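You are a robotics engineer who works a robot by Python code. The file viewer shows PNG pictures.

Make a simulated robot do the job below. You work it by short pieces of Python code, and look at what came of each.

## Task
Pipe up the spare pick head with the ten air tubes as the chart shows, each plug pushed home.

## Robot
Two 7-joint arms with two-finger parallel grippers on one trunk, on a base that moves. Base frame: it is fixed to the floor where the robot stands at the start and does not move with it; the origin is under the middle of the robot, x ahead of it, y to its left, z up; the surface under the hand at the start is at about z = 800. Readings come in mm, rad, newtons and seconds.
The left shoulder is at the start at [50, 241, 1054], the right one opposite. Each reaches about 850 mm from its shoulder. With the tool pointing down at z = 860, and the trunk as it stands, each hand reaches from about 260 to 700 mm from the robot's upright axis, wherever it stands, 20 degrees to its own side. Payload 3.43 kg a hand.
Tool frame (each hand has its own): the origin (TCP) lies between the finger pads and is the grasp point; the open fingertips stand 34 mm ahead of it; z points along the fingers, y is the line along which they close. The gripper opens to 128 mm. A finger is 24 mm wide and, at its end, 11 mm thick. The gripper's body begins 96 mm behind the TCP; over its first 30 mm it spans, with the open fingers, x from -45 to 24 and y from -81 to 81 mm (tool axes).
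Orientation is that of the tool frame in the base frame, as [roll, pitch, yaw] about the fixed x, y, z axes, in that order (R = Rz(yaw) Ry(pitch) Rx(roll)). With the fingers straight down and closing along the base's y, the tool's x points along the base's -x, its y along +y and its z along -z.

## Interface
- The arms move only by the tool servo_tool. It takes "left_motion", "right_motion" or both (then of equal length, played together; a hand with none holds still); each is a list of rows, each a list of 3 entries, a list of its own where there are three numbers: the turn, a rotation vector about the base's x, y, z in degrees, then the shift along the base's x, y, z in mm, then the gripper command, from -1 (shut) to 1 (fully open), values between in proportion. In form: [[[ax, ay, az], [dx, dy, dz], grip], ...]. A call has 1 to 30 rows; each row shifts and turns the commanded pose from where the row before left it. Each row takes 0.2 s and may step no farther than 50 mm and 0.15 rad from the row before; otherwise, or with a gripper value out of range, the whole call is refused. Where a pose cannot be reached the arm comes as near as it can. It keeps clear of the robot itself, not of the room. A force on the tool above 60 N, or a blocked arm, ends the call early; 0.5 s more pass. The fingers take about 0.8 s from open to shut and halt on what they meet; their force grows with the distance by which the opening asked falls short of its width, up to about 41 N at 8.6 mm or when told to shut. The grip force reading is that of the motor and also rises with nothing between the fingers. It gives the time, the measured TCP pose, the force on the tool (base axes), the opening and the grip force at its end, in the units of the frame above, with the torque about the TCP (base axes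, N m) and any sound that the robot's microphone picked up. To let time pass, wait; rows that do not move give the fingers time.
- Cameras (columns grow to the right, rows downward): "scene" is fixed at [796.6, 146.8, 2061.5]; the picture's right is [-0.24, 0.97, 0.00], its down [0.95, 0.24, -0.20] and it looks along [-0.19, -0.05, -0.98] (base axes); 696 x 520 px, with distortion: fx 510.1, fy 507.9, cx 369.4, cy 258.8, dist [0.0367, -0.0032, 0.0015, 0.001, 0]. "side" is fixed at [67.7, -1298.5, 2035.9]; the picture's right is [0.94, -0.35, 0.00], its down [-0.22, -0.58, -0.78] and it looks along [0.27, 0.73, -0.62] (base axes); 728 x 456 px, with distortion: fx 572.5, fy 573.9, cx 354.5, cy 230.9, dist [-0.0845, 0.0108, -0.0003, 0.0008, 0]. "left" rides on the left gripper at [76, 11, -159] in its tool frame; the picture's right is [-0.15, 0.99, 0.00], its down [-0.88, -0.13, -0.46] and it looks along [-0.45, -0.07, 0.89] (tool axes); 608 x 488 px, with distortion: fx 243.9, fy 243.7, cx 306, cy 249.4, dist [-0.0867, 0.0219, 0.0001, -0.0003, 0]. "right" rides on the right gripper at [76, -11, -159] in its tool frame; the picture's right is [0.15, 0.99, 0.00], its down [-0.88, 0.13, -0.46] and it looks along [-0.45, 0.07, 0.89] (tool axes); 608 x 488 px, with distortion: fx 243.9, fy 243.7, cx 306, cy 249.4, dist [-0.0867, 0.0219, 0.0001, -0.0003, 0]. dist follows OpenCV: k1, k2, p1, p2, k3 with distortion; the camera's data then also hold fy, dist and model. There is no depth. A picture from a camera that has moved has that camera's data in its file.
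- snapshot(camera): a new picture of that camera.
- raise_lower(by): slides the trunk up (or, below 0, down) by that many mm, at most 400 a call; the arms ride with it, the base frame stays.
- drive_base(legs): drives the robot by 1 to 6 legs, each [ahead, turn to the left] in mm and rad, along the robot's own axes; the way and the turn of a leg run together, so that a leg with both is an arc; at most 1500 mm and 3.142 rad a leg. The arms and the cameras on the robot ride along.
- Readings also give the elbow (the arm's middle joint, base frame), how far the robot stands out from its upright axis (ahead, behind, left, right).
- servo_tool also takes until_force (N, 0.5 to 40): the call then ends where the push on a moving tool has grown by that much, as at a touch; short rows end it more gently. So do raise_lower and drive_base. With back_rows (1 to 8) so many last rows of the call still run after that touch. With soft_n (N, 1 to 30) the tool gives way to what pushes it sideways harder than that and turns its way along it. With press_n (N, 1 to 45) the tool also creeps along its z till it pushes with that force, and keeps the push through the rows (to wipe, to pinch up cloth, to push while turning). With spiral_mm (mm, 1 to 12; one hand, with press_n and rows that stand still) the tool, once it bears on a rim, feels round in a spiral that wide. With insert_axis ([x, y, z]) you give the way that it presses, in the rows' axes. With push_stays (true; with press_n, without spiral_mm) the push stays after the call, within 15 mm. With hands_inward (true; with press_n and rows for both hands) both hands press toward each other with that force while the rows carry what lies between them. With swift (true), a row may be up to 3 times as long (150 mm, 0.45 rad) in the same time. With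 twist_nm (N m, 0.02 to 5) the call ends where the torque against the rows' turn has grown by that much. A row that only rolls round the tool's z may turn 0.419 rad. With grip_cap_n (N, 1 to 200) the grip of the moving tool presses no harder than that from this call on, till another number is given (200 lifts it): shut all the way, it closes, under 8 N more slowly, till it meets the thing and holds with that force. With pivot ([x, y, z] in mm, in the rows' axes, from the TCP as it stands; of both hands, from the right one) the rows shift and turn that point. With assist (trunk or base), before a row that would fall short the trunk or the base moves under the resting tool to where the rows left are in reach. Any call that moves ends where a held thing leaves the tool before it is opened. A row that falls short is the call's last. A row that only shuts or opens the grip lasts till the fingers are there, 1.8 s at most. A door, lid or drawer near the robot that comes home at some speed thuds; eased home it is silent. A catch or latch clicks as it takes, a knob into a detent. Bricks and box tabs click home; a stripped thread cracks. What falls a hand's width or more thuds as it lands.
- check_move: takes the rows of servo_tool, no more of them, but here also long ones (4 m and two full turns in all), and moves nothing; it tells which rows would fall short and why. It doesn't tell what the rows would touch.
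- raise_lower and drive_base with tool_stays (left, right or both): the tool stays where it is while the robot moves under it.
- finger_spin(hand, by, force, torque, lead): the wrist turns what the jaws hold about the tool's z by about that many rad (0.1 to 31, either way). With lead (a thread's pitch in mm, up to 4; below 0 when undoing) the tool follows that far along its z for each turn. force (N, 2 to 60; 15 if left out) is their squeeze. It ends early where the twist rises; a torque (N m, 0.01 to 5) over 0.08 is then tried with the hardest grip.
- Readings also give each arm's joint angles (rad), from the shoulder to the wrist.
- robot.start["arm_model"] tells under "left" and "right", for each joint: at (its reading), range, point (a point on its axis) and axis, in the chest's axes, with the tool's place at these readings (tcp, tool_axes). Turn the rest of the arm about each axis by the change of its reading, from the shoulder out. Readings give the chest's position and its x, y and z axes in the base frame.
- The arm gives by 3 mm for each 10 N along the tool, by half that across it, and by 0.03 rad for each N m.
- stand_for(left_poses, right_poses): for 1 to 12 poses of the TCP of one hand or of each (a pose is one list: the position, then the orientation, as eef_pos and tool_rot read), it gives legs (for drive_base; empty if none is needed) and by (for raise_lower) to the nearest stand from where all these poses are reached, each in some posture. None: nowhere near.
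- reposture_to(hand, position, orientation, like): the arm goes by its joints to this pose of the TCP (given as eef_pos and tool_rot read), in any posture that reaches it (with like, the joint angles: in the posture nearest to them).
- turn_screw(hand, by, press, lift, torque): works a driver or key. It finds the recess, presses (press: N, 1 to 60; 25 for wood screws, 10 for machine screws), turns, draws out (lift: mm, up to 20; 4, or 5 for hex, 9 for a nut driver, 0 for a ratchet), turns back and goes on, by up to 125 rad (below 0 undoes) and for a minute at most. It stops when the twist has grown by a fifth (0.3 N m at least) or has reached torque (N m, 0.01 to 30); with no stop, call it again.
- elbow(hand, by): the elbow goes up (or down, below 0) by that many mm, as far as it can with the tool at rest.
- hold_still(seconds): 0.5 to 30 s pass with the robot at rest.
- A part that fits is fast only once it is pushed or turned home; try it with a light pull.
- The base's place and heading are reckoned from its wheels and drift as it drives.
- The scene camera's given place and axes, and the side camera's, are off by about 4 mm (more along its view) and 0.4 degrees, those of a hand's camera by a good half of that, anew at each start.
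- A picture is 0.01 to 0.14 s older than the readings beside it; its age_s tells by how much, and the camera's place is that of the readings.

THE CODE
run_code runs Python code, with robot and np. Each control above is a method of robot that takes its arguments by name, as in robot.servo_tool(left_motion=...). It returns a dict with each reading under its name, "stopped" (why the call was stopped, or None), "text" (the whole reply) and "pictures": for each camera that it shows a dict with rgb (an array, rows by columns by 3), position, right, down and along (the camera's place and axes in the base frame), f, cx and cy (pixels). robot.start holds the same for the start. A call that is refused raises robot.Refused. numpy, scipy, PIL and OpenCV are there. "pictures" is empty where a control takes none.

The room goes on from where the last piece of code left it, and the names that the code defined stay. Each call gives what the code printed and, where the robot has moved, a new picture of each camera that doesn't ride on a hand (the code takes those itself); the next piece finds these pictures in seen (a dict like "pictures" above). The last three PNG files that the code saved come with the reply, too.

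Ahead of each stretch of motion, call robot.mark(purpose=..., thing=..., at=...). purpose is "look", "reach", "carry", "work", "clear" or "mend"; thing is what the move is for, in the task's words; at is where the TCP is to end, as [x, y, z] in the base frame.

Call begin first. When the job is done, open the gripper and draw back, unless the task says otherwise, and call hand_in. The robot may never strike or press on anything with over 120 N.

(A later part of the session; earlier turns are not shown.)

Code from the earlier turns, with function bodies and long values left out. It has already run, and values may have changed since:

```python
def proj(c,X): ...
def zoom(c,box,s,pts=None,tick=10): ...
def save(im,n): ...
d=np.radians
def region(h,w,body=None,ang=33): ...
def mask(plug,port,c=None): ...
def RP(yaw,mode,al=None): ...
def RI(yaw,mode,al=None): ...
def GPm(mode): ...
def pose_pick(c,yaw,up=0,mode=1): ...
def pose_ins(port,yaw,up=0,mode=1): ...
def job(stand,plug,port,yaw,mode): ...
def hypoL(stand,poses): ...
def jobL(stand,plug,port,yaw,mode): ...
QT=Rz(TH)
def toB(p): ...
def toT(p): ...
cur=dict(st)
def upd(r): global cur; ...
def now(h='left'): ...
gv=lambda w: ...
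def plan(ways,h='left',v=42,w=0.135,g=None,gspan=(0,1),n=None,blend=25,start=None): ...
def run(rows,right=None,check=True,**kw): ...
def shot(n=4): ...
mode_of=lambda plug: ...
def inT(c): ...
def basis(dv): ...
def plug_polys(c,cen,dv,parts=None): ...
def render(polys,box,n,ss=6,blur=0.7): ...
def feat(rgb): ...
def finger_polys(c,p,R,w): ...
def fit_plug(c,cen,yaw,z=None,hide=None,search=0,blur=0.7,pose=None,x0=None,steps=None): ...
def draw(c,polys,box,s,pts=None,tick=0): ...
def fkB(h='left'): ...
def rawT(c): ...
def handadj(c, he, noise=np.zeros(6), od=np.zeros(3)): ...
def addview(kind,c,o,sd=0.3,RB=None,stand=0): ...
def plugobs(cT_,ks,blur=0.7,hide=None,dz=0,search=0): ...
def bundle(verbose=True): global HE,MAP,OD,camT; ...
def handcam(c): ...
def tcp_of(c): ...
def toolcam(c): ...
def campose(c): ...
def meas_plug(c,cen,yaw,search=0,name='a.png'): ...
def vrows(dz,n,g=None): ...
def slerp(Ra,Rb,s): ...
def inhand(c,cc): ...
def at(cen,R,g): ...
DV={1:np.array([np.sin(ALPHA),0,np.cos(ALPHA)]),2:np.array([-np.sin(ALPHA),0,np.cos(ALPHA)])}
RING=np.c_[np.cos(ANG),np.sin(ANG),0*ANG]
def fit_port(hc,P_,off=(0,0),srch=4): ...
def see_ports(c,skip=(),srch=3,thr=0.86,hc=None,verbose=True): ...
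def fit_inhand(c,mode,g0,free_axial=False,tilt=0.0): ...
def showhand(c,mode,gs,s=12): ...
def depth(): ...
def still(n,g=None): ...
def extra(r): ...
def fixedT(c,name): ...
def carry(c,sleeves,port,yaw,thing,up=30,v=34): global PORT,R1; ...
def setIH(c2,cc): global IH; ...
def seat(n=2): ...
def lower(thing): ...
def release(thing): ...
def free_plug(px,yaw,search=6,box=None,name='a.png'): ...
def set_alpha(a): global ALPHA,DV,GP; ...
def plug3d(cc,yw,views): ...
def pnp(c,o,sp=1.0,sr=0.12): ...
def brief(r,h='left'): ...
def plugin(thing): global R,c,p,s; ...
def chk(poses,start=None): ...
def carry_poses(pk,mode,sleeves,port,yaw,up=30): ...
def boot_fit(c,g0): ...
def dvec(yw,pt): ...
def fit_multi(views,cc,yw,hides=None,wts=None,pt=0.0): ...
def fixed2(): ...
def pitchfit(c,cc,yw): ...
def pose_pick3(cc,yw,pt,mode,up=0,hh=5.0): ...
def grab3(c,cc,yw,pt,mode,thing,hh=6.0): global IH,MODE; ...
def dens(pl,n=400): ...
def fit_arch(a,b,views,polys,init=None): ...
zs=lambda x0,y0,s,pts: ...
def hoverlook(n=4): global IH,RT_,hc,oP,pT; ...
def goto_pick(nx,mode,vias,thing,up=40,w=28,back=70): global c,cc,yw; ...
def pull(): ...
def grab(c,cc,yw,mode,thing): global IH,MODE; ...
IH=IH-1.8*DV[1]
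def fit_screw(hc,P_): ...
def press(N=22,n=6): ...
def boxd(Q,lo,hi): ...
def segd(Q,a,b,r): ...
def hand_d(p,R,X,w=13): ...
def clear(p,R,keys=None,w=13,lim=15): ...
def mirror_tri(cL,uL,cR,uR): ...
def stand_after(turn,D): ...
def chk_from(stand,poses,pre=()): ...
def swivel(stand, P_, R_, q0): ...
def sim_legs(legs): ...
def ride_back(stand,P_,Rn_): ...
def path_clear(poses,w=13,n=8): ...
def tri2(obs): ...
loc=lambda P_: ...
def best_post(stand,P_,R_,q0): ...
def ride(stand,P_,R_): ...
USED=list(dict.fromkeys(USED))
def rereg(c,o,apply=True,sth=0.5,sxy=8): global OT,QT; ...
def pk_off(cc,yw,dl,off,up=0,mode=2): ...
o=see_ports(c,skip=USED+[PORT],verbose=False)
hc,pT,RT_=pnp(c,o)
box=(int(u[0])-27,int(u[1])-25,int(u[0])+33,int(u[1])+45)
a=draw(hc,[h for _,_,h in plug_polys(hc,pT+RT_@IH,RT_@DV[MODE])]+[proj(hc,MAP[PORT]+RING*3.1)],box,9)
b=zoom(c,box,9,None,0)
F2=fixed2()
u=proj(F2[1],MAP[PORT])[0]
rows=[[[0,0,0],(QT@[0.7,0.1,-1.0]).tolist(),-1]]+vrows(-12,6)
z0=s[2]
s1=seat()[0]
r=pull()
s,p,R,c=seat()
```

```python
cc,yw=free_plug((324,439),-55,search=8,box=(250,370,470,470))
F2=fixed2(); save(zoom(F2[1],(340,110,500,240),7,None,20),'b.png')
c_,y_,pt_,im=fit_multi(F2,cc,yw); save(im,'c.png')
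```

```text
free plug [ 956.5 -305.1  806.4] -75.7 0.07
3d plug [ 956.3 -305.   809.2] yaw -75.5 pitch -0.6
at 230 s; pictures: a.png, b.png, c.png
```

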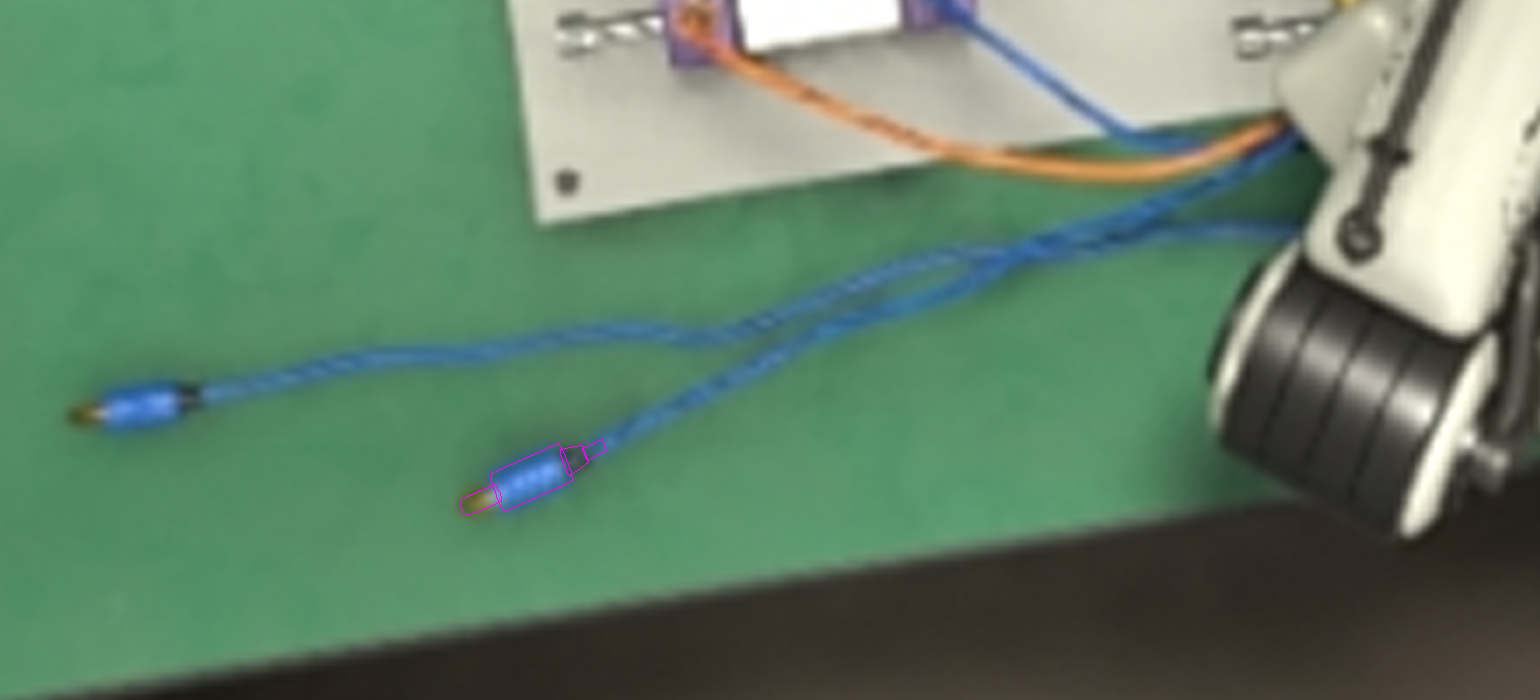

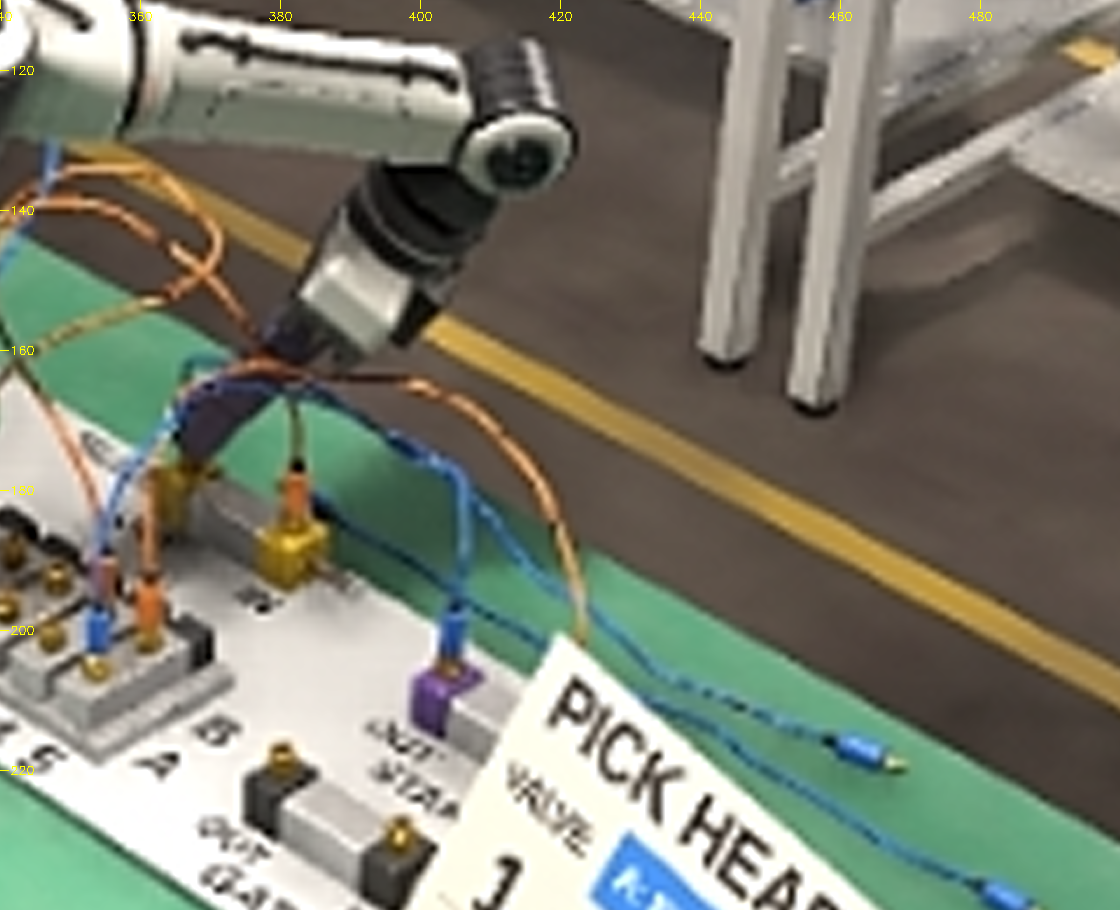

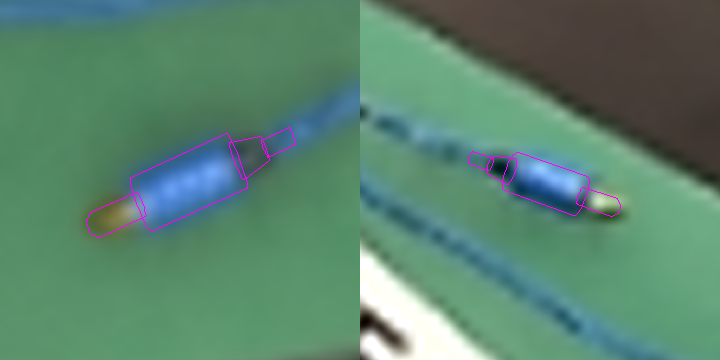

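```python
cR,yR=cc.copy(),yw; p,R=now()
for al in (45,50,55,60):
  for dl in (0,6):
    set_alpha(al); pk=pose_pick(cR,yR+d(dl),0,2); hov=(pk[0]+[0,0,40],pk[1])
    ways=[(p-32*R[:,2]+[0,0,12],R),(p-40*R[:,2]+[0,0,60],slerp(R,pk[1],0.08)),(np.array([900,-30,1025.]),slerp(R,pk[1],0.35)),(np.array([930,-200,1015.]),slerp(R,pk[1],0.75)),(pk[0]+[0,0,110],pk[1]),hov]
    print(al,dl,chk(ways+[pk])[:200],path_clear([(p,R)]+ways+[pk],24))
set_alpha(36)
```

```text
45 0 every row is in reach {(0, 'B4'): ('fing', -13), (0, 'B5'): ('body', -12), (0, 'A5'): ('body', -11), (1, 'B4'): ('fing', -13), (1, 'A5'): ('fing', 6), (2, 'B4'): ('fing', -6), (2, 'A5'): ('fing', 7), (6, 'B5'): ('body', -1)}
45 6 every row is in reach {(0, 'B4'): ('fing', -13), (0, 'B5'): ('body', -12), (0, 'A5'): ('body', -11), (1, 'B4'): ('fing', -13), (1, 'A5'): ('fing', 6), (2, 'B4'): ('fing', -6), (2, 'A5'): ('fing', 7), (5, 'B5'): ('cam', -7), (5, 'A5'): ('cam', -6), (6, 'B5'): ('neck', -8), (6, 'A5'): ('cam', -3)}
50 0 every row is in reach {(0, 'B4'): ('fing', -13), (0, 'B5'): ('body', -12), (0, 'A5'): ('body', -11), (1, 'B4'): ('fing', -13), (1, 'A5'): ('fing', 6), (2, 'B4'): ('fing', -6), (2, 'A5'): ('fing', 7), (6, 'B5'): ('body', 5)}
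50 6 every row is in reach {(0, 'B4'): ('fing', -13), (0, 'B5'): ('body', -12), (0, 'A5'): ('body', -11), (1, 'B4'): ('fing', -13), (1, 'A5'): ('fing', 6), (2, 'B4'): ('fing', -6), (2, 'A5'): ('fing', 6), (5, 'B5'): ('cam', -3), (5, 'A5'): ('cam', 4), (6, 'B5'): ('cam', -2), (6, 'A5'): ('cam', 0)}
55 0 every row is in reach {(0, 'B4'): ('fing', -13), (0, 'B5'): ('body', -12), (0, 'A5'): ('body', -11), (1, 'B4'): ('fing', -13), (1, 'A5'): ('fing', 6), (2, 'B4'): ('fing', -6), (2, 'A5'): ('fing', 7)}
55 6 every row is in reach {(0, 'B4'): ('fing', -13), (0, 'B5'): ('body', -12), (0, 'A5'): ('body', -11), (1, 'B4'): ('fing', -13), (1, 'A5'): ('fing', 6), (2, 'B4'): ('fing', -6), (2, 'A5'): ('fing', 7), (5, 'B5'): ('cam', 7), (6, 'B5'): ('cam', 1)}
60 0 left hand would fall short: row 7 (row 7: the arm is stretched; short by 39.0 mm and 0.0 rad; the last pose is in reach with the trunk moved by -50.0 mm; with assist the robot looks for a place from w {(0, 'B4'): ('fing', -13), (0, 'B5'): ('body', -12), (0, 'A5'): ('body', -11), (1, 'B4'): ('fing', -13), (1, 'A5'): ('fing', 6), (2, 'B4'): ('fing', -6), (2, 'A5'): ('fing', 7)}
60 6 every row is in reach {(0, 'B4'): ('fing', -13), (0, 'B5'): ('body', -12), (0, 'A5'): ('body', -11), (1, 'B4'): ('fing', -13), (1, 'A5'): ('fing', 6), (2, 'B4'): ('fing', -6), (2, 'A5'): ('fing', 7)}
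at 230 s; pictures: scene, side
```

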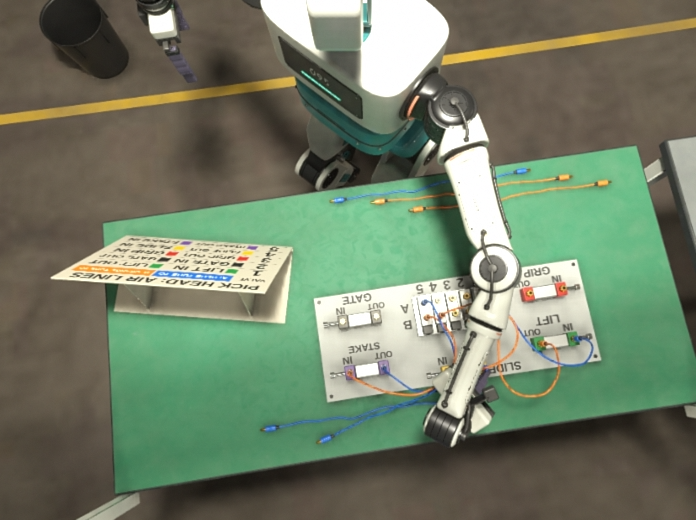

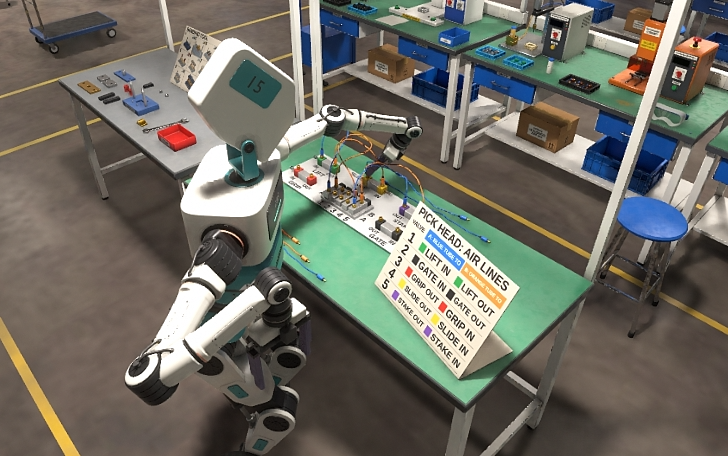

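```python
release('third blue air tube, plug in SLIDE OUT')
set_alpha(50); pk=pose_pick(cR,yR+d(1),0,2); p,R=now()
robot.mark(purpose='reach',thing='third blue air tube, free plug',at=toB(pk[0]).tolist())
ways=[(p-32*R[:,2]+[3,0,10],R),(p-45*R[:,2]+[8,0,55],slerp(R,pk[1],0.1)),(np.array([905,-30,1025.]),slerp(R,pk[1],0.35)),(np.array([930,-200,1015.]),slerp(R,pk[1],0.75)),(pk[0]+[0,0,120],pk[1]),(pk[0]+[0,0,50],pk[1])]
r=run(plan(ways,g=gv(28),gspan=(0.5,0.8),v=38,blend=18))
c=shot(); cc,yw,im=meas_plug(c,cR,yR,search=14,name='b.png'); save(zoom(c,(0,0,608,330),2,None,50),'a.png')
```

```text
stop:  | T [861.7  58.4 888.9] F [-0.3 -0.1  0.6] w 21.2 q [ 1.58  0.98 -1.95  0.72  1.56 -1.88 -0.52] elb [ 673.   71. 1144.] t 231.2 {'left_mean force': [0.34, 0.08, -0.38], 'stops so far': 2}
stop:  | T [ 950.3 -290.2  886.3] F [-0.7 -0.3 -0.6] w 28.3 q [ 1.37  0.83 -1.46  0.7   2.   -0.91 -0.81] elb [ 667.   24. 1105.] t 235.0 {'stops so far': 2}
plug [ 953.8 -293.5  806.4] -75.1 was [ 956.5 -305.1  806.4] -75.7 err 0.126
at 235 s; pictures: scene, side, b.png, a.png
```

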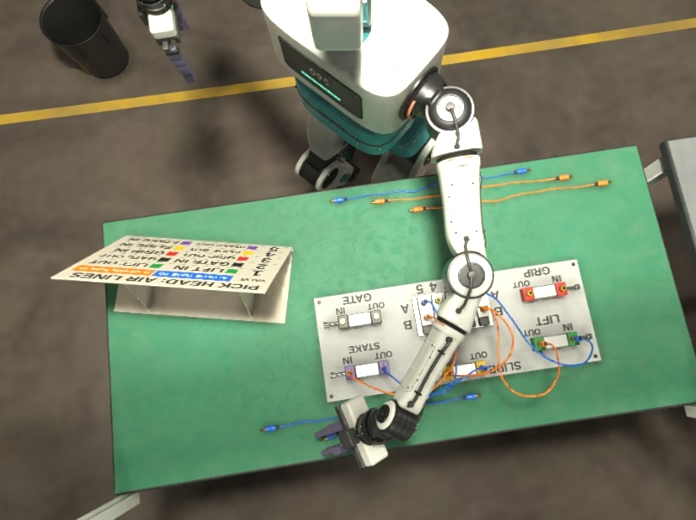

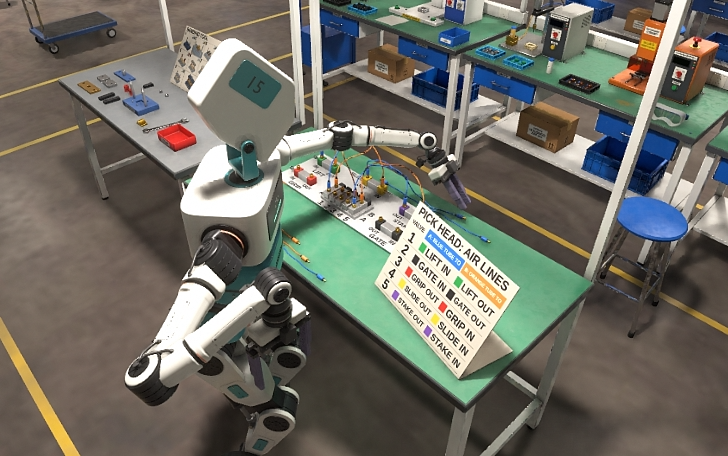

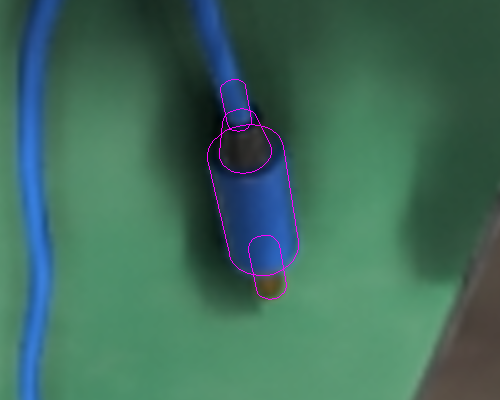

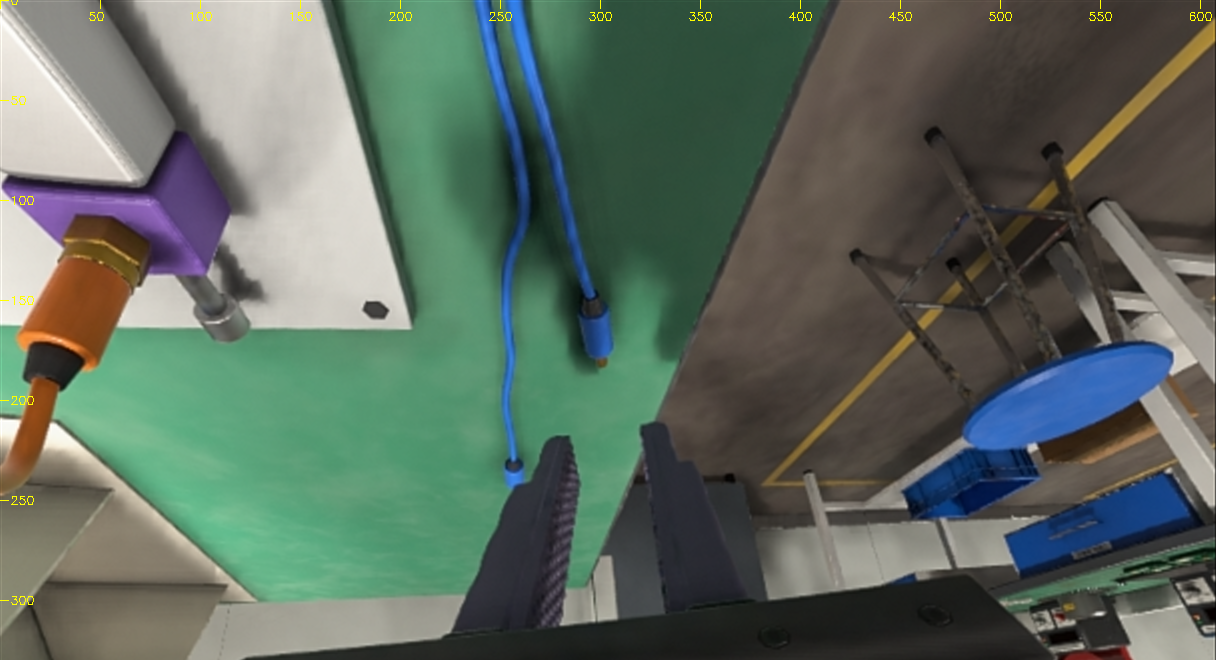

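```python
pk=pose_pick(cc,yw,0,2); print(chk([pk])[:200],path_clear([now(),pk],28))
def cur_stand():
    f=QT.T@np.array([np.cos(cur['robot x, y, heading'][2]),np.sin(cur['robot x, y, heading'][2]),0]); return np.arctan2(f[1],f[0])
def sim_legs(legs):
    hd=cur_stand(); a=toT(np.r_[cur['robot x, y, heading'][:2],0])[:2]
    for D,tn in legs:
        for i in range(50): a=a+D/50*np.array([np.cos(hd+tn*(i+.5)/50),np.sin(hd+tn*(i+.5)/50)])
        hd+=tn
    return (a[0],a[1],hd,cur['chest position'][2])
def chk_from(stand,poses,pre=()):
    out=list(pre)+[ride_back(stand,P_,Rn_) for P_,Rn_ in poses]; t=chk(out)
    return 'ok' if t.startswith('every') else t.replace('left hand would fall short: ','').replace(' (1 is at the shoulder)','').split('; another')[0].split('; with')[0]
g=GPm(2); RA=RI(0,2)
for legs in ([[-205,0]],[[-205,0.12]],[[-180,0.25]]):
    s_=sim_legs(legs); over=at([690,0,1075],slerp(pk[1],RA,0.85),g); tr=ride_back(s_,*over)
    lift=[pk,at([957,-280,880],pk[1],g),at([945,-190,1010],slerp(pk[1],tr[1],0.3),g),tr]
    seq=[over,at([675,3,980],RA,g),at(MAP['A4']+[0,0,42],RA,g),at(MAP['A4']+[0,0,12],RA,g)]
    t=chk_from(s_,seq,pre=lift); print(legs,np.round(s_,2),'sleeve before drive',(tr[0]+tr[1]@g).round(),t)
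    set_alpha(40); back=[(seq[-1][0]-70*RA[:,2],RA)]
    for nm,port in (('T3R','B3'),('T2R','GATE_OUT'),('T1R','A3'),('T1R','GATE_IN')):
        q_=pose_pick(MAP[nm],d(-90),0,2); up_=(q_[0]+[0,0,100],q_[1])
        print('   ',nm,port,chk_from(s_,seq+back+[up_,q_,up_,pose_ins(MAP[port],0,150,2),pose_ins(MAP[port],0,0,2)],pre=lift))
    for P_,port,yw_ in (([560,380,806],'GRIP_IN',0),([550,100,806],'B2',0),([550,380,806],'GRIP_OUT',0)):
        q_=pose_pick(P_,d(90),0,1); up_=(q_[0]+[0,0,100],q_[1]); md=(np.array([560,100,1000.]),RI(d(20),2))
        print('   L',P_,port,chk_from(s_,seq+back+[md,up_,q_,up_,pose_ins(MAP[port],d(yw_),150,1),pose_ins(MAP[port],d(yw_),0,1)],pre=lift))
    set_alpha(50)
```

```text
every row is in reach {(0, 'B5'): ('body', 0)}
[[-205, 0]] [   6.35   66.76   -0.82 1149.3 ] sleeve before drive [ 829. -151. 1075.] ok
    T3R B3 ok
    T2R GATE_OUT row 10, 12 (row 10: joint 4 at its end; short by 20.0 mm and 0.192 rad
    T1R A3 ok
    T1R GATE_IN ok
   L [560, 380, 806] GRIP_IN row 11, 12, 13, 14, 15 (row 11: joint 3, 6 at its end; short by 197.0 mm and 0.908 rad
   L [550, 100, 806] B2 ok
   L [550, 380, 806] GRIP_OUT row 11, 12, 13, 14 (row 11: joint 3, 6 at its end; short by 198.0 mm and 0.908 rad
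[[-205, 0.12]] [  -2.34   58.06   -0.7  1149.3 ] sleeve before drive [ 826. -224. 1075.] ok
    T3R B3 ok
    T2R GATE_OUT ok
    T1R A3 ok
    T1R GATE_IN ok
   L [560, 380, 806] GRIP_IN row 11, 13, 14 (row 11: joint 3, 6 at its end; short by 105.0 mm and 0.489 rad
   L [550, 100, 806] B2 ok
   L [550, 380, 806] GRIP_OUT row 11, 12, 13, 14 (row 11: joint 3, 6 at its end; short by 110.0 mm and 0.506 rad
[[-180, 0.25]] [   8.16   31.83   -0.57 1149.3 ] sleeve before drive [ 798. -283. 1075.] ok
    T3R B3 ok
    T2R GATE_OUT ok
    T1R A3 ok
    T1R GATE_IN ok
   L [560, 380, 806] GRIP_IN ok
   L [550, 100, 806] B2 ok
   L [550, 380, 806] GRIP_OUT ok
at 235 s; pictures: scene, side
```

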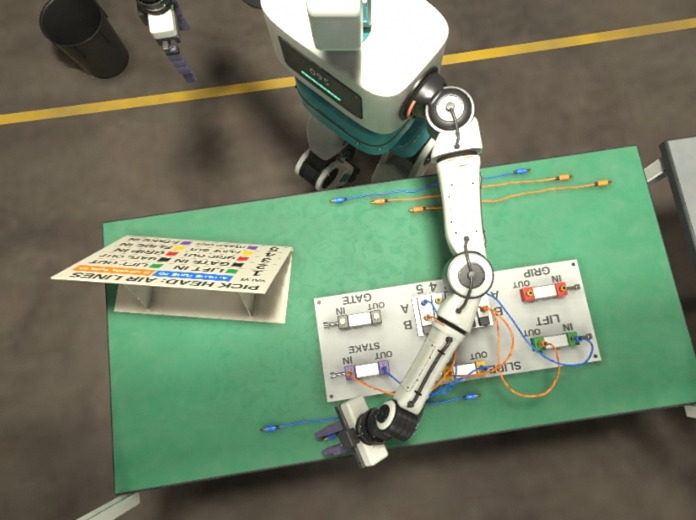

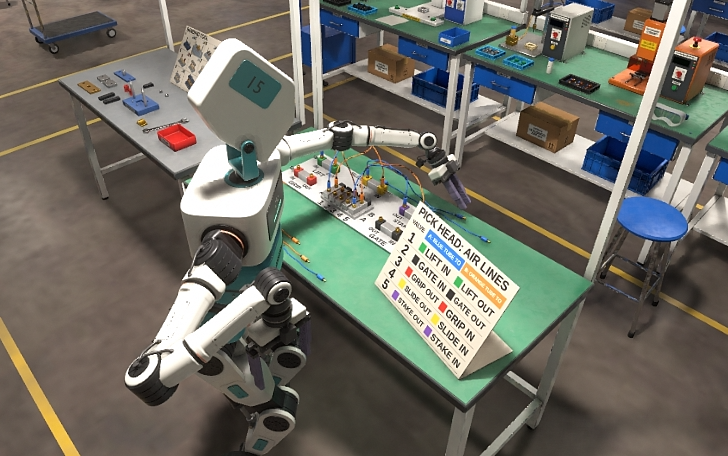

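```python
c2=grab(c,cc,yw,2,'third blue air tube, free plug'); print(IH)
LEGS2=[[-182,0.25]]; s_=sim_legs(LEGS2); p,R=campose(c2); RA=RI(0,2)
over=at([722,85,1075],slerp(R,RA,0.9),IH); tr=ride_back(s_,*over); print('sleeve before drive',(tr[0]+tr[1]@IH).round())
robot.mark(purpose='carry',thing='third blue air tube, plug to valve 4 A',at=toB(at(MAP['A4']+[0,0,42],RA,IH)[0]).tolist())
ways=[at([960,-283,870],R,IH),at([966,-215,960],slerp(R,tr[1],0.15),IH),at([945,-160,1060],slerp(R,tr[1],0.5),IH),tr]
print(path_clear([(p,R)]+ways,11))
r=run(plan(ways,v=34,w=0.13,start=(p,R)))
c=shot(2); save(zoom(c,(0,0,608,380),1.8,None,0),'a.png')
```

```text
stop:  | T [ 951.1 -281.3  835. ] F [-0.5  0.6  2. ] w 28.2 q [ 1.25  0.78 -1.37  0.56  2.06 -0.89 -0.98] elb [ 662.   13. 1081.] t 236.3 {'stops so far': 2}
stop:  | T [ 952.2 -281.2  833.1] F [ 0.6  0.5 -0.6] w 11.6 q [ 1.25  0.78 -1.38  0.57  2.05 -0.88 -0.97] elb [ 663.   15. 1079.] t 237.8 {'stops so far': 2}
dz 0.5 hh 5.03 sh 1.22
[ 7.74  0.   30.82]
sleeve before drive [ 851. -210. 1075.]
{(0, 'B5'): ('body', 2)}
stop:  | T [ 825.4 -206.  1091.8] F [-0.9 -0.7 -0.5] w 11.6 q [ 1.96  1.14 -1.68  1.89  1.07 -1.55 -1.68] elb [ 654.  129. 1204.] t 242.5 {'stops so far': 2}
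at 243 s; pictures: scene, side, a.png
```

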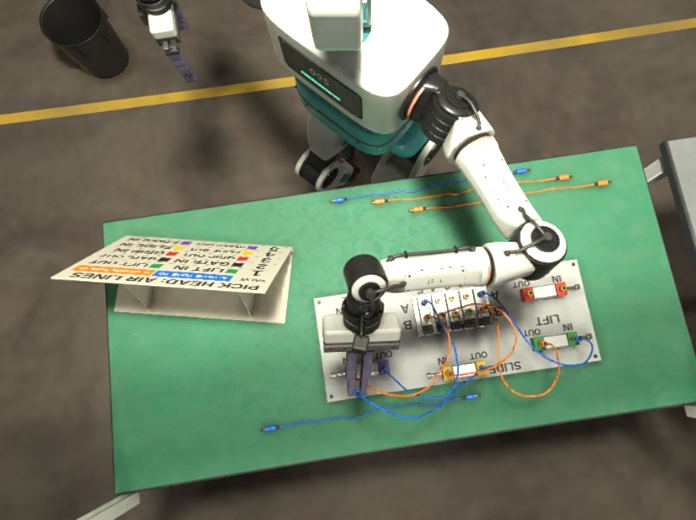

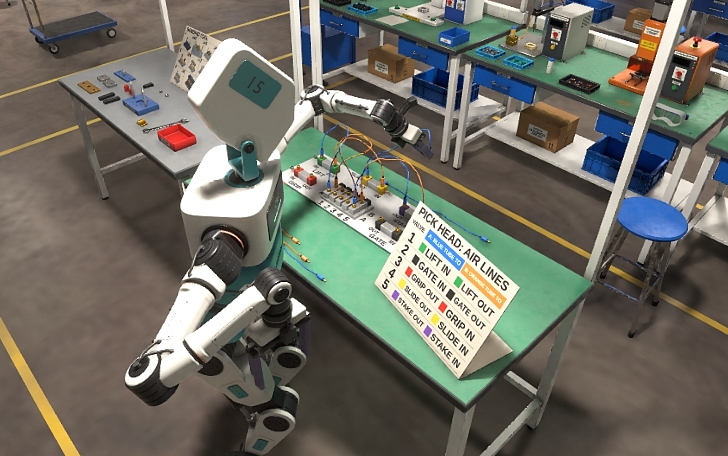

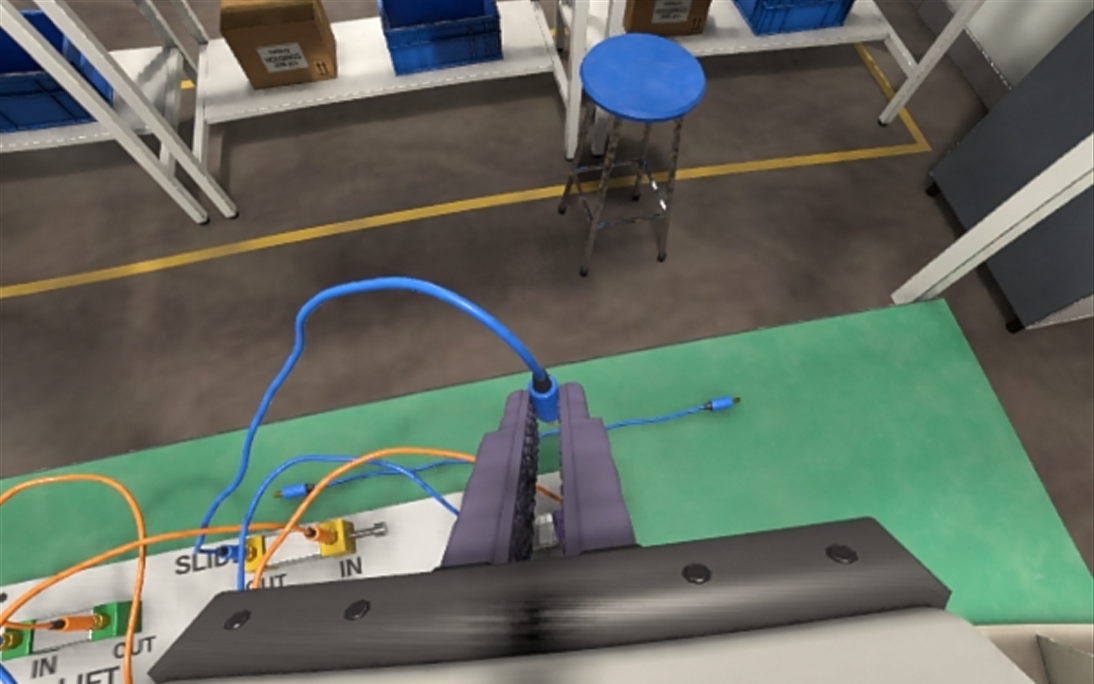

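```python
r=upd(robot.drive_base(legs=LEGS2)); brief(r); print(r['stopped'],r['robot x, y, heading'],sim_legs([]))
c=shot(3); hc=handcam(c); pts=np.array([proj(hc,MAP[k])[0] for k in ['sFL','sFR','GRIP_IN','GRIP_OUT','GATE_OUT','GATE_IN']])
save(zoom(c,(0,0,608,380),2,pts,50),'a.png'); print(pts)
```

```text
stop:  | T [ 695.3   90.  1092.5] F [-0.6  0.  -0.3] w 11.6 q [ 2.01  1.14 -1.73  1.89  1.08 -1.54 -1.66] elb [ 441.  366. 1206.] t 244.7 {'stops so far': 2}
None [-0.2, 33.4, -0.181] (np.float64(11.41062601639234), np.float64(29.990542483076883), np.float64(-0.5676034117036863), 1149.0)
[[177.19 201.84]
 [478.53 218.82]
 [176.13 280.97]
 [222.36 283.79]
 [438.9  293.76]
 [481.5  295.23]]
at 245 s; pictures: scene, side, a.png
```

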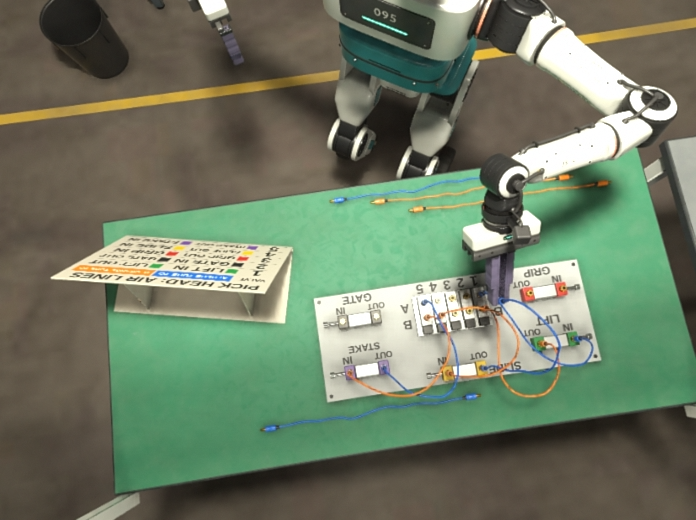

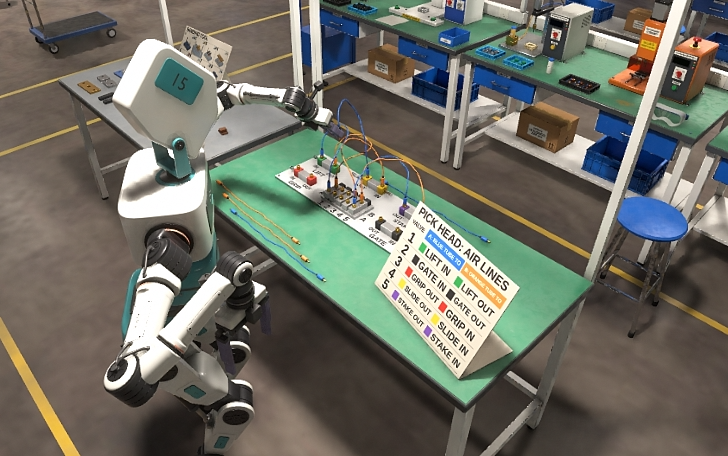

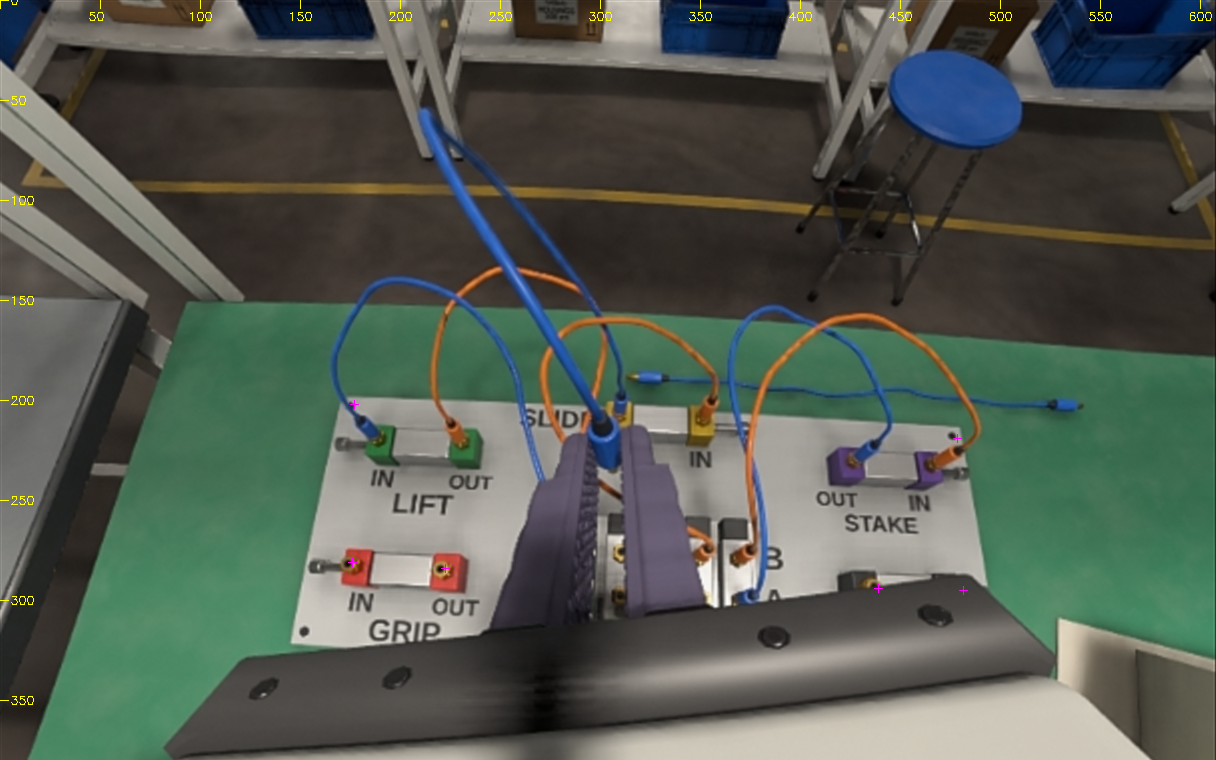

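```python
o=see_ports(c,skip=USED,srch=5)
for k,u in (('sFR',(476,218)),('sNL',(152,315.5))):
    I=c['rgb'][int(u[1])-3:int(u[1])+4,int(u[0])-3:int(u[0])+4].astype(float).mean(-1); W=np.clip(np.median(I)*0.85-I,0,None); yy,xx=np.mgrid[:7,:7]
    o[k]=np.array([int(u[0])-3+(W*xx).sum()/W.sum(),int(u[1])-3+(W*yy).sum()/W.sum()])
print(o); rereg(c,o)
r=carry(c,[([690,30,1040],0.8),([672,5,960],1)],'A4',0,'third blue air tube, plug to valve 4 A',up=28)
c=hoverlook()
```

```text
{'GATE_OUT': ([-1.9, -0.4], np.float64(0.69)), 'GRIP_OUT': ([-2.5, 0.5], np.float64(0.98)), 'GRIP_IN': ([-2.5, 0.6], np.float64(0.97))}
{'GRIP_OUT': array([219.86, 284.29]), 'GRIP_IN': array([173.63, 281.6 ]), 'sFR': array([475.79, 217.8 ]), 'sNL': array([151.88, 315.58])}
drift [-0.28  0.21 -0.37 -0.48] at tool [ 0.1 -4.2  0. ] res px [ 0.  -0.   0.1  0.1  0.1 -0.  -0.2 -0.1]
stop:  | T [652.2  -0.3 907.2] F [0.2 0.2 0. ] w 11.6 q [ 1.66  0.88 -1.96  1.99  0.61 -1.44 -1.25] elb [ 482.  285. 1157.] t 247.1 {'stops so far': 2}
['A2', 'B2', 'B3', 'GATE_OUT', 'GATE_IN', 'GRIP_OUT', 'GRIP_IN']
pnp n 7 tool shift [ 0.82  1.35 -0.05] rot [ 0.25 -0.03  0.03] rms px 0.18
boot fit 0.96 0.0 0.0
tip - port [ 0.32 -1.08 11.62] axis [-0.    0.01 -1.  ]
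at 247 s; pictures: scene, side, a.png
```

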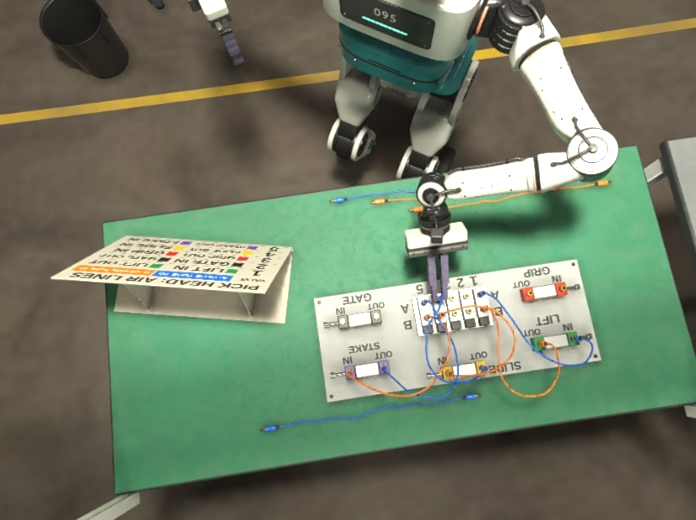

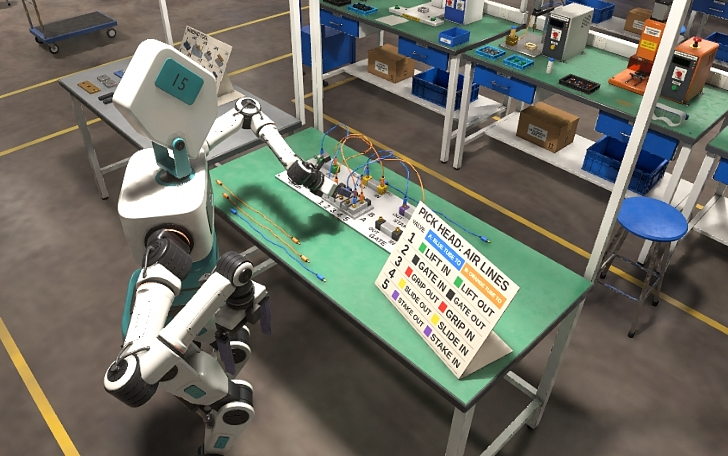

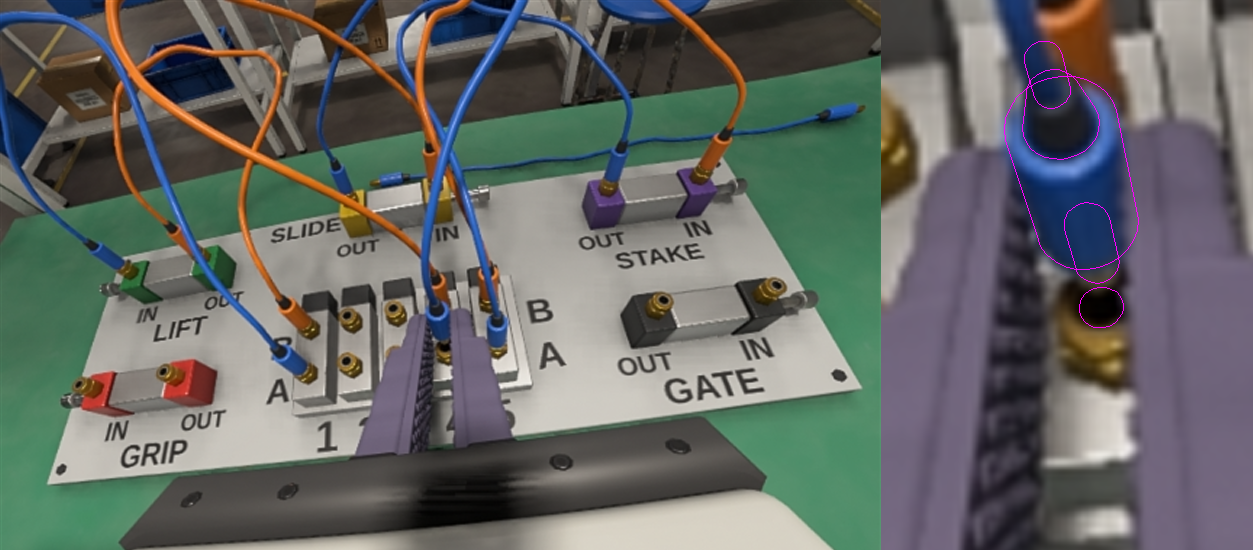

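```python
ok=plugin('third blue air tube, plug in valve 4 A'); print(ok)
save(zoom(c,(0,0,608,380),1.8,None,0),'a.png')
```

```text
stop: stopped in row 10 (left hand): the force on the tool changed by as muc | T [653.6   1.8 889.4] F [ 0.5  0.7 -0.9] w 11.6 q [ 1.61  0.88 -1.98  1.98  0.55 -1.42 -1.22] elb [ 481.  286. 1148.] t 249.8 {'stops so far': 2}
pnp n 8 tool shift [ 0.79 -0.11 -0.56] rot [ 0.18 -0.02  0.03] rms px 0.2
sleeve - port [ 0.53 -0.08 18.1 ]
stop:  | T [653.    2.1 885.3] F [-1.8  2.8 20.7] w 11.6 q [ 1.58  0.87 -1.99  1.97  0.5  -1.44 -1.19] elb [ 488.  281. 1143.] t 251.2 {'left_mean force': [-1.14, 0.56, 14.04], 'stops so far': 2}
pnp n 8 tool shift [ 0.39  0.91 -0.95] rot [ 0.16 -0.    0.05] rms px 0.2
sleeve - port [-0.24 -0.05 15.18]
stop:  | T [653.6   2.1 885.7] F [ 4.4 -1.9  3.5] w 11.6 q [ 1.59  0.88 -1.98  1.98  0.52 -1.43 -1.2 ] elb [ 485.  282. 1145.] t 252.0 {'stops so far': 2}
stop:  | T [652.4   2.2 884.7] F [ 4.9 -3.6 -3.7] w 11.6 q [ 1.6   0.89 -1.98  1.98  0.54 -1.42 -1.22] elb [ 483.  287. 1146.] t 253.3 {'left_mean force': [6.0, -1.53, -3.45], 'stops so far': 2}
pnp n 8 tool shift [0.83 0.27 0.41] rot [ 0.21 -0.05 -0.03] rms px 0.2
sleeve - port [ 0.4  -0.05 15.07]
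heard None pull -3.7 collet 18.1 pressed 15.2 pulled 15.1
False
at 253 s; pictures: scene, side, a.png
```

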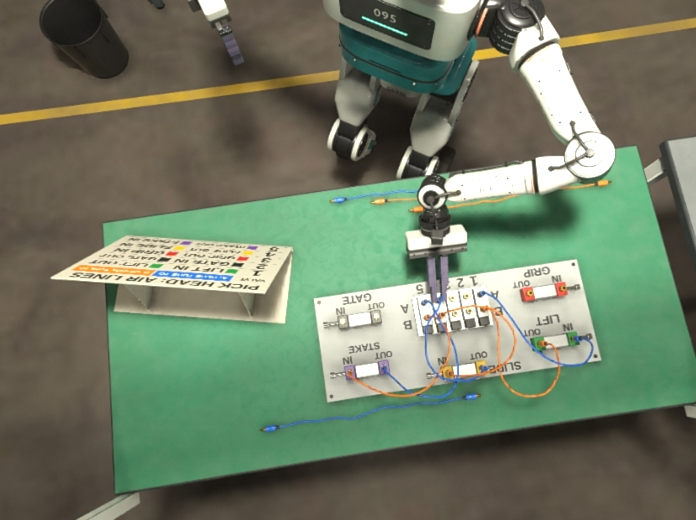

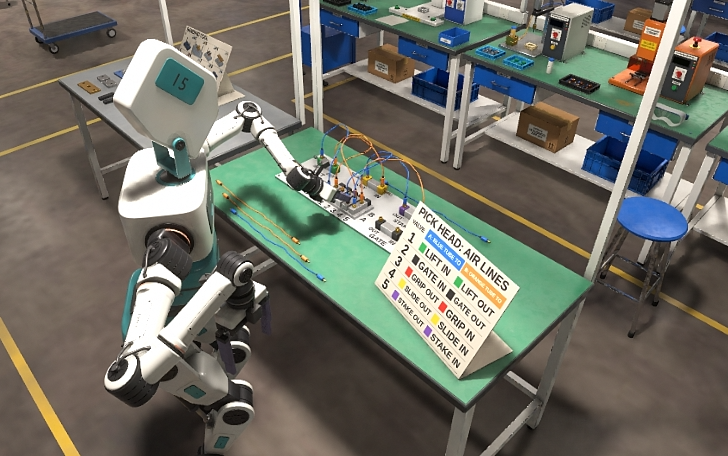

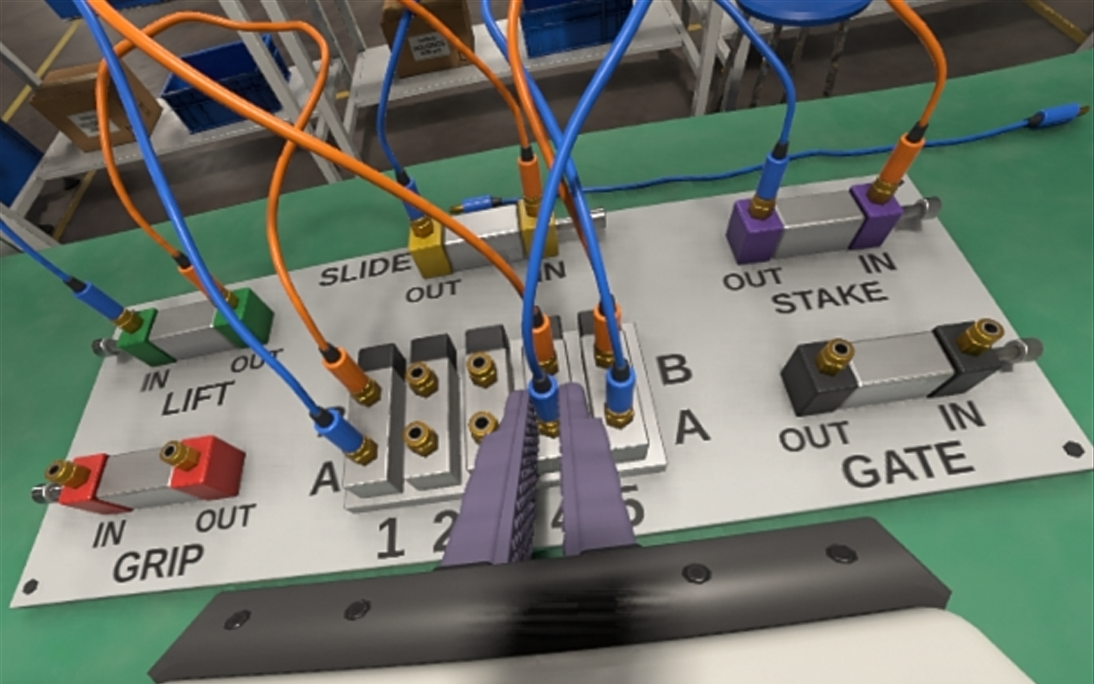

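```python
c=shot(4); o=see_ports(c,skip=USED+[PORT],verbose=False); hc,pT,RT_=pnp(c,o); print(boot_fit(c,IH),IH)
dn_=np.array([0,0,-1.]); box=(282,195,372,255)
a=draw(hc,[h for k in ('A4','A5') for _,_,h in plug_polys(hc,MAP[k]+[0,0,12.5],dn_)],box,12); b=zoom(c,box,12,None,0)
save(b,'a.png'); save(a,'b.png')
```

```text
pnp n 8 tool shift [0.83 0.27 0.41] rot [ 0.21 -0.05 -0.03] rms px 0.2
boot fit 0.96 -0.25 -0.25
[ 7.58 -0.25 30.63] [ 7.74  0.   30.82]
at 253 s; pictures: a.png, b.png
```

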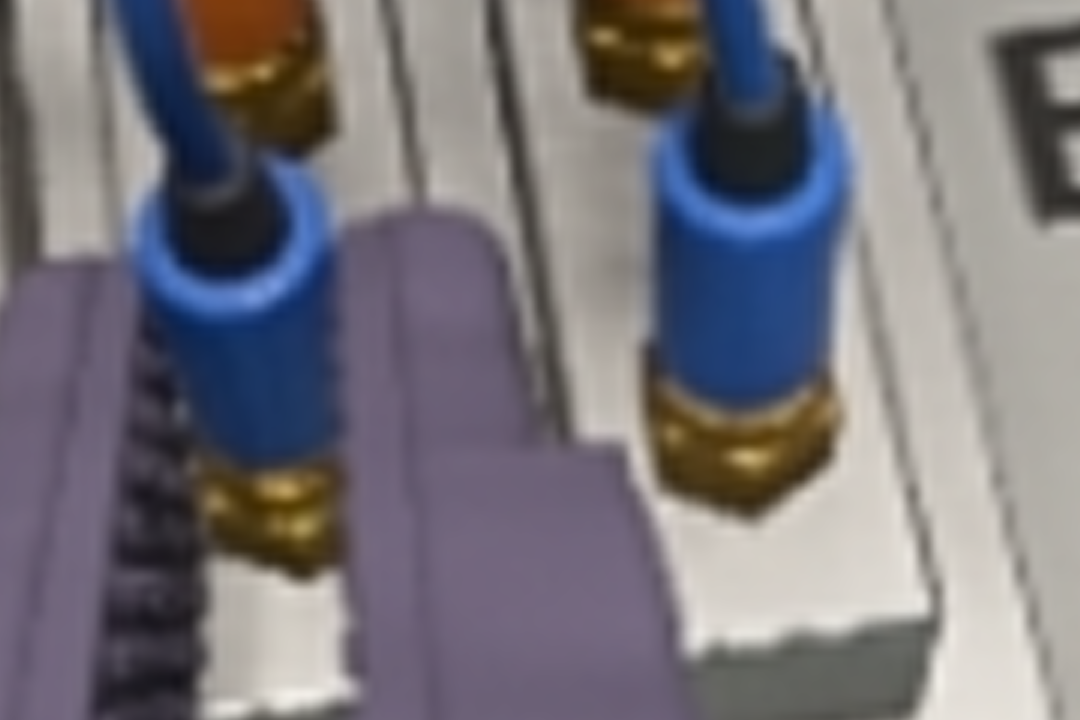

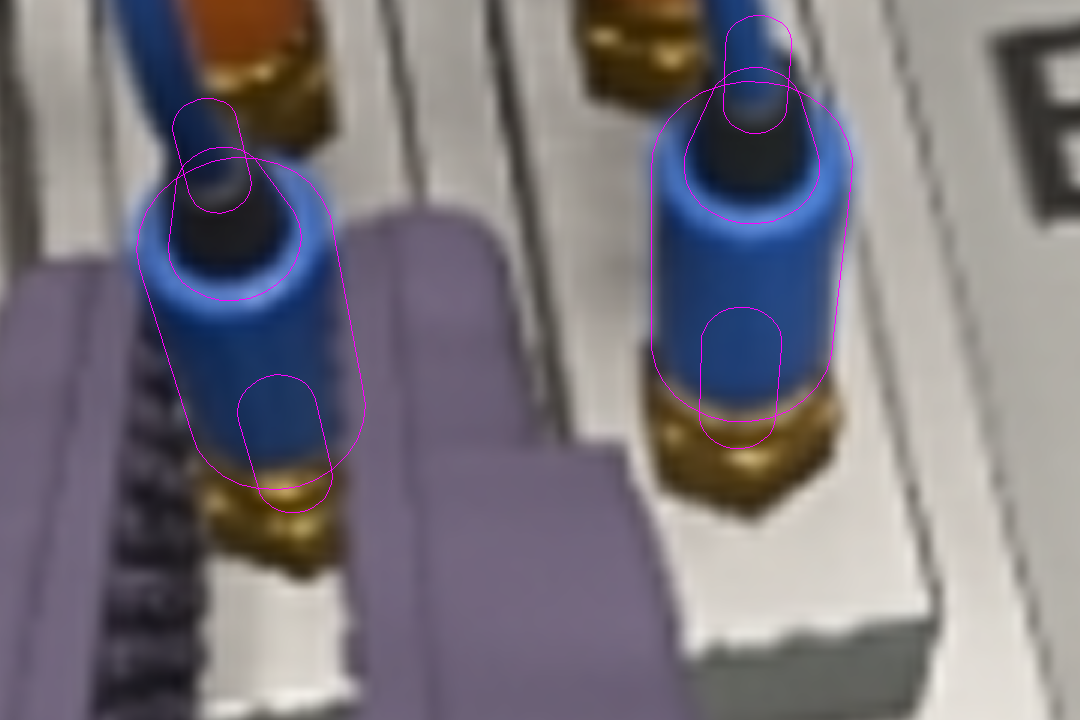

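```python
r=press(28,7); print(r.get('heard')); s1=seat()[0]
```

```text
stop:  | T [651.5   2.4 883.7] F [-3.8  3.9 27.9] w 11.6 q [ 1.57  0.87 -1.98  1.97  0.49 -1.44 -1.18] elb [ 485.  282. 1139.] t 254.9 {'left_mean force': [-1.6, 1.22, 18.82], 'stops so far': 2}
None
pnp n 8 tool shift [ 1.41  0.08 -1.1 ] rot [ 0.15 -0.02  0.04] rms px 0.2
sleeve - port [-0.55 -0.05 14.95]
at 255 s; pictures: scene, side
```

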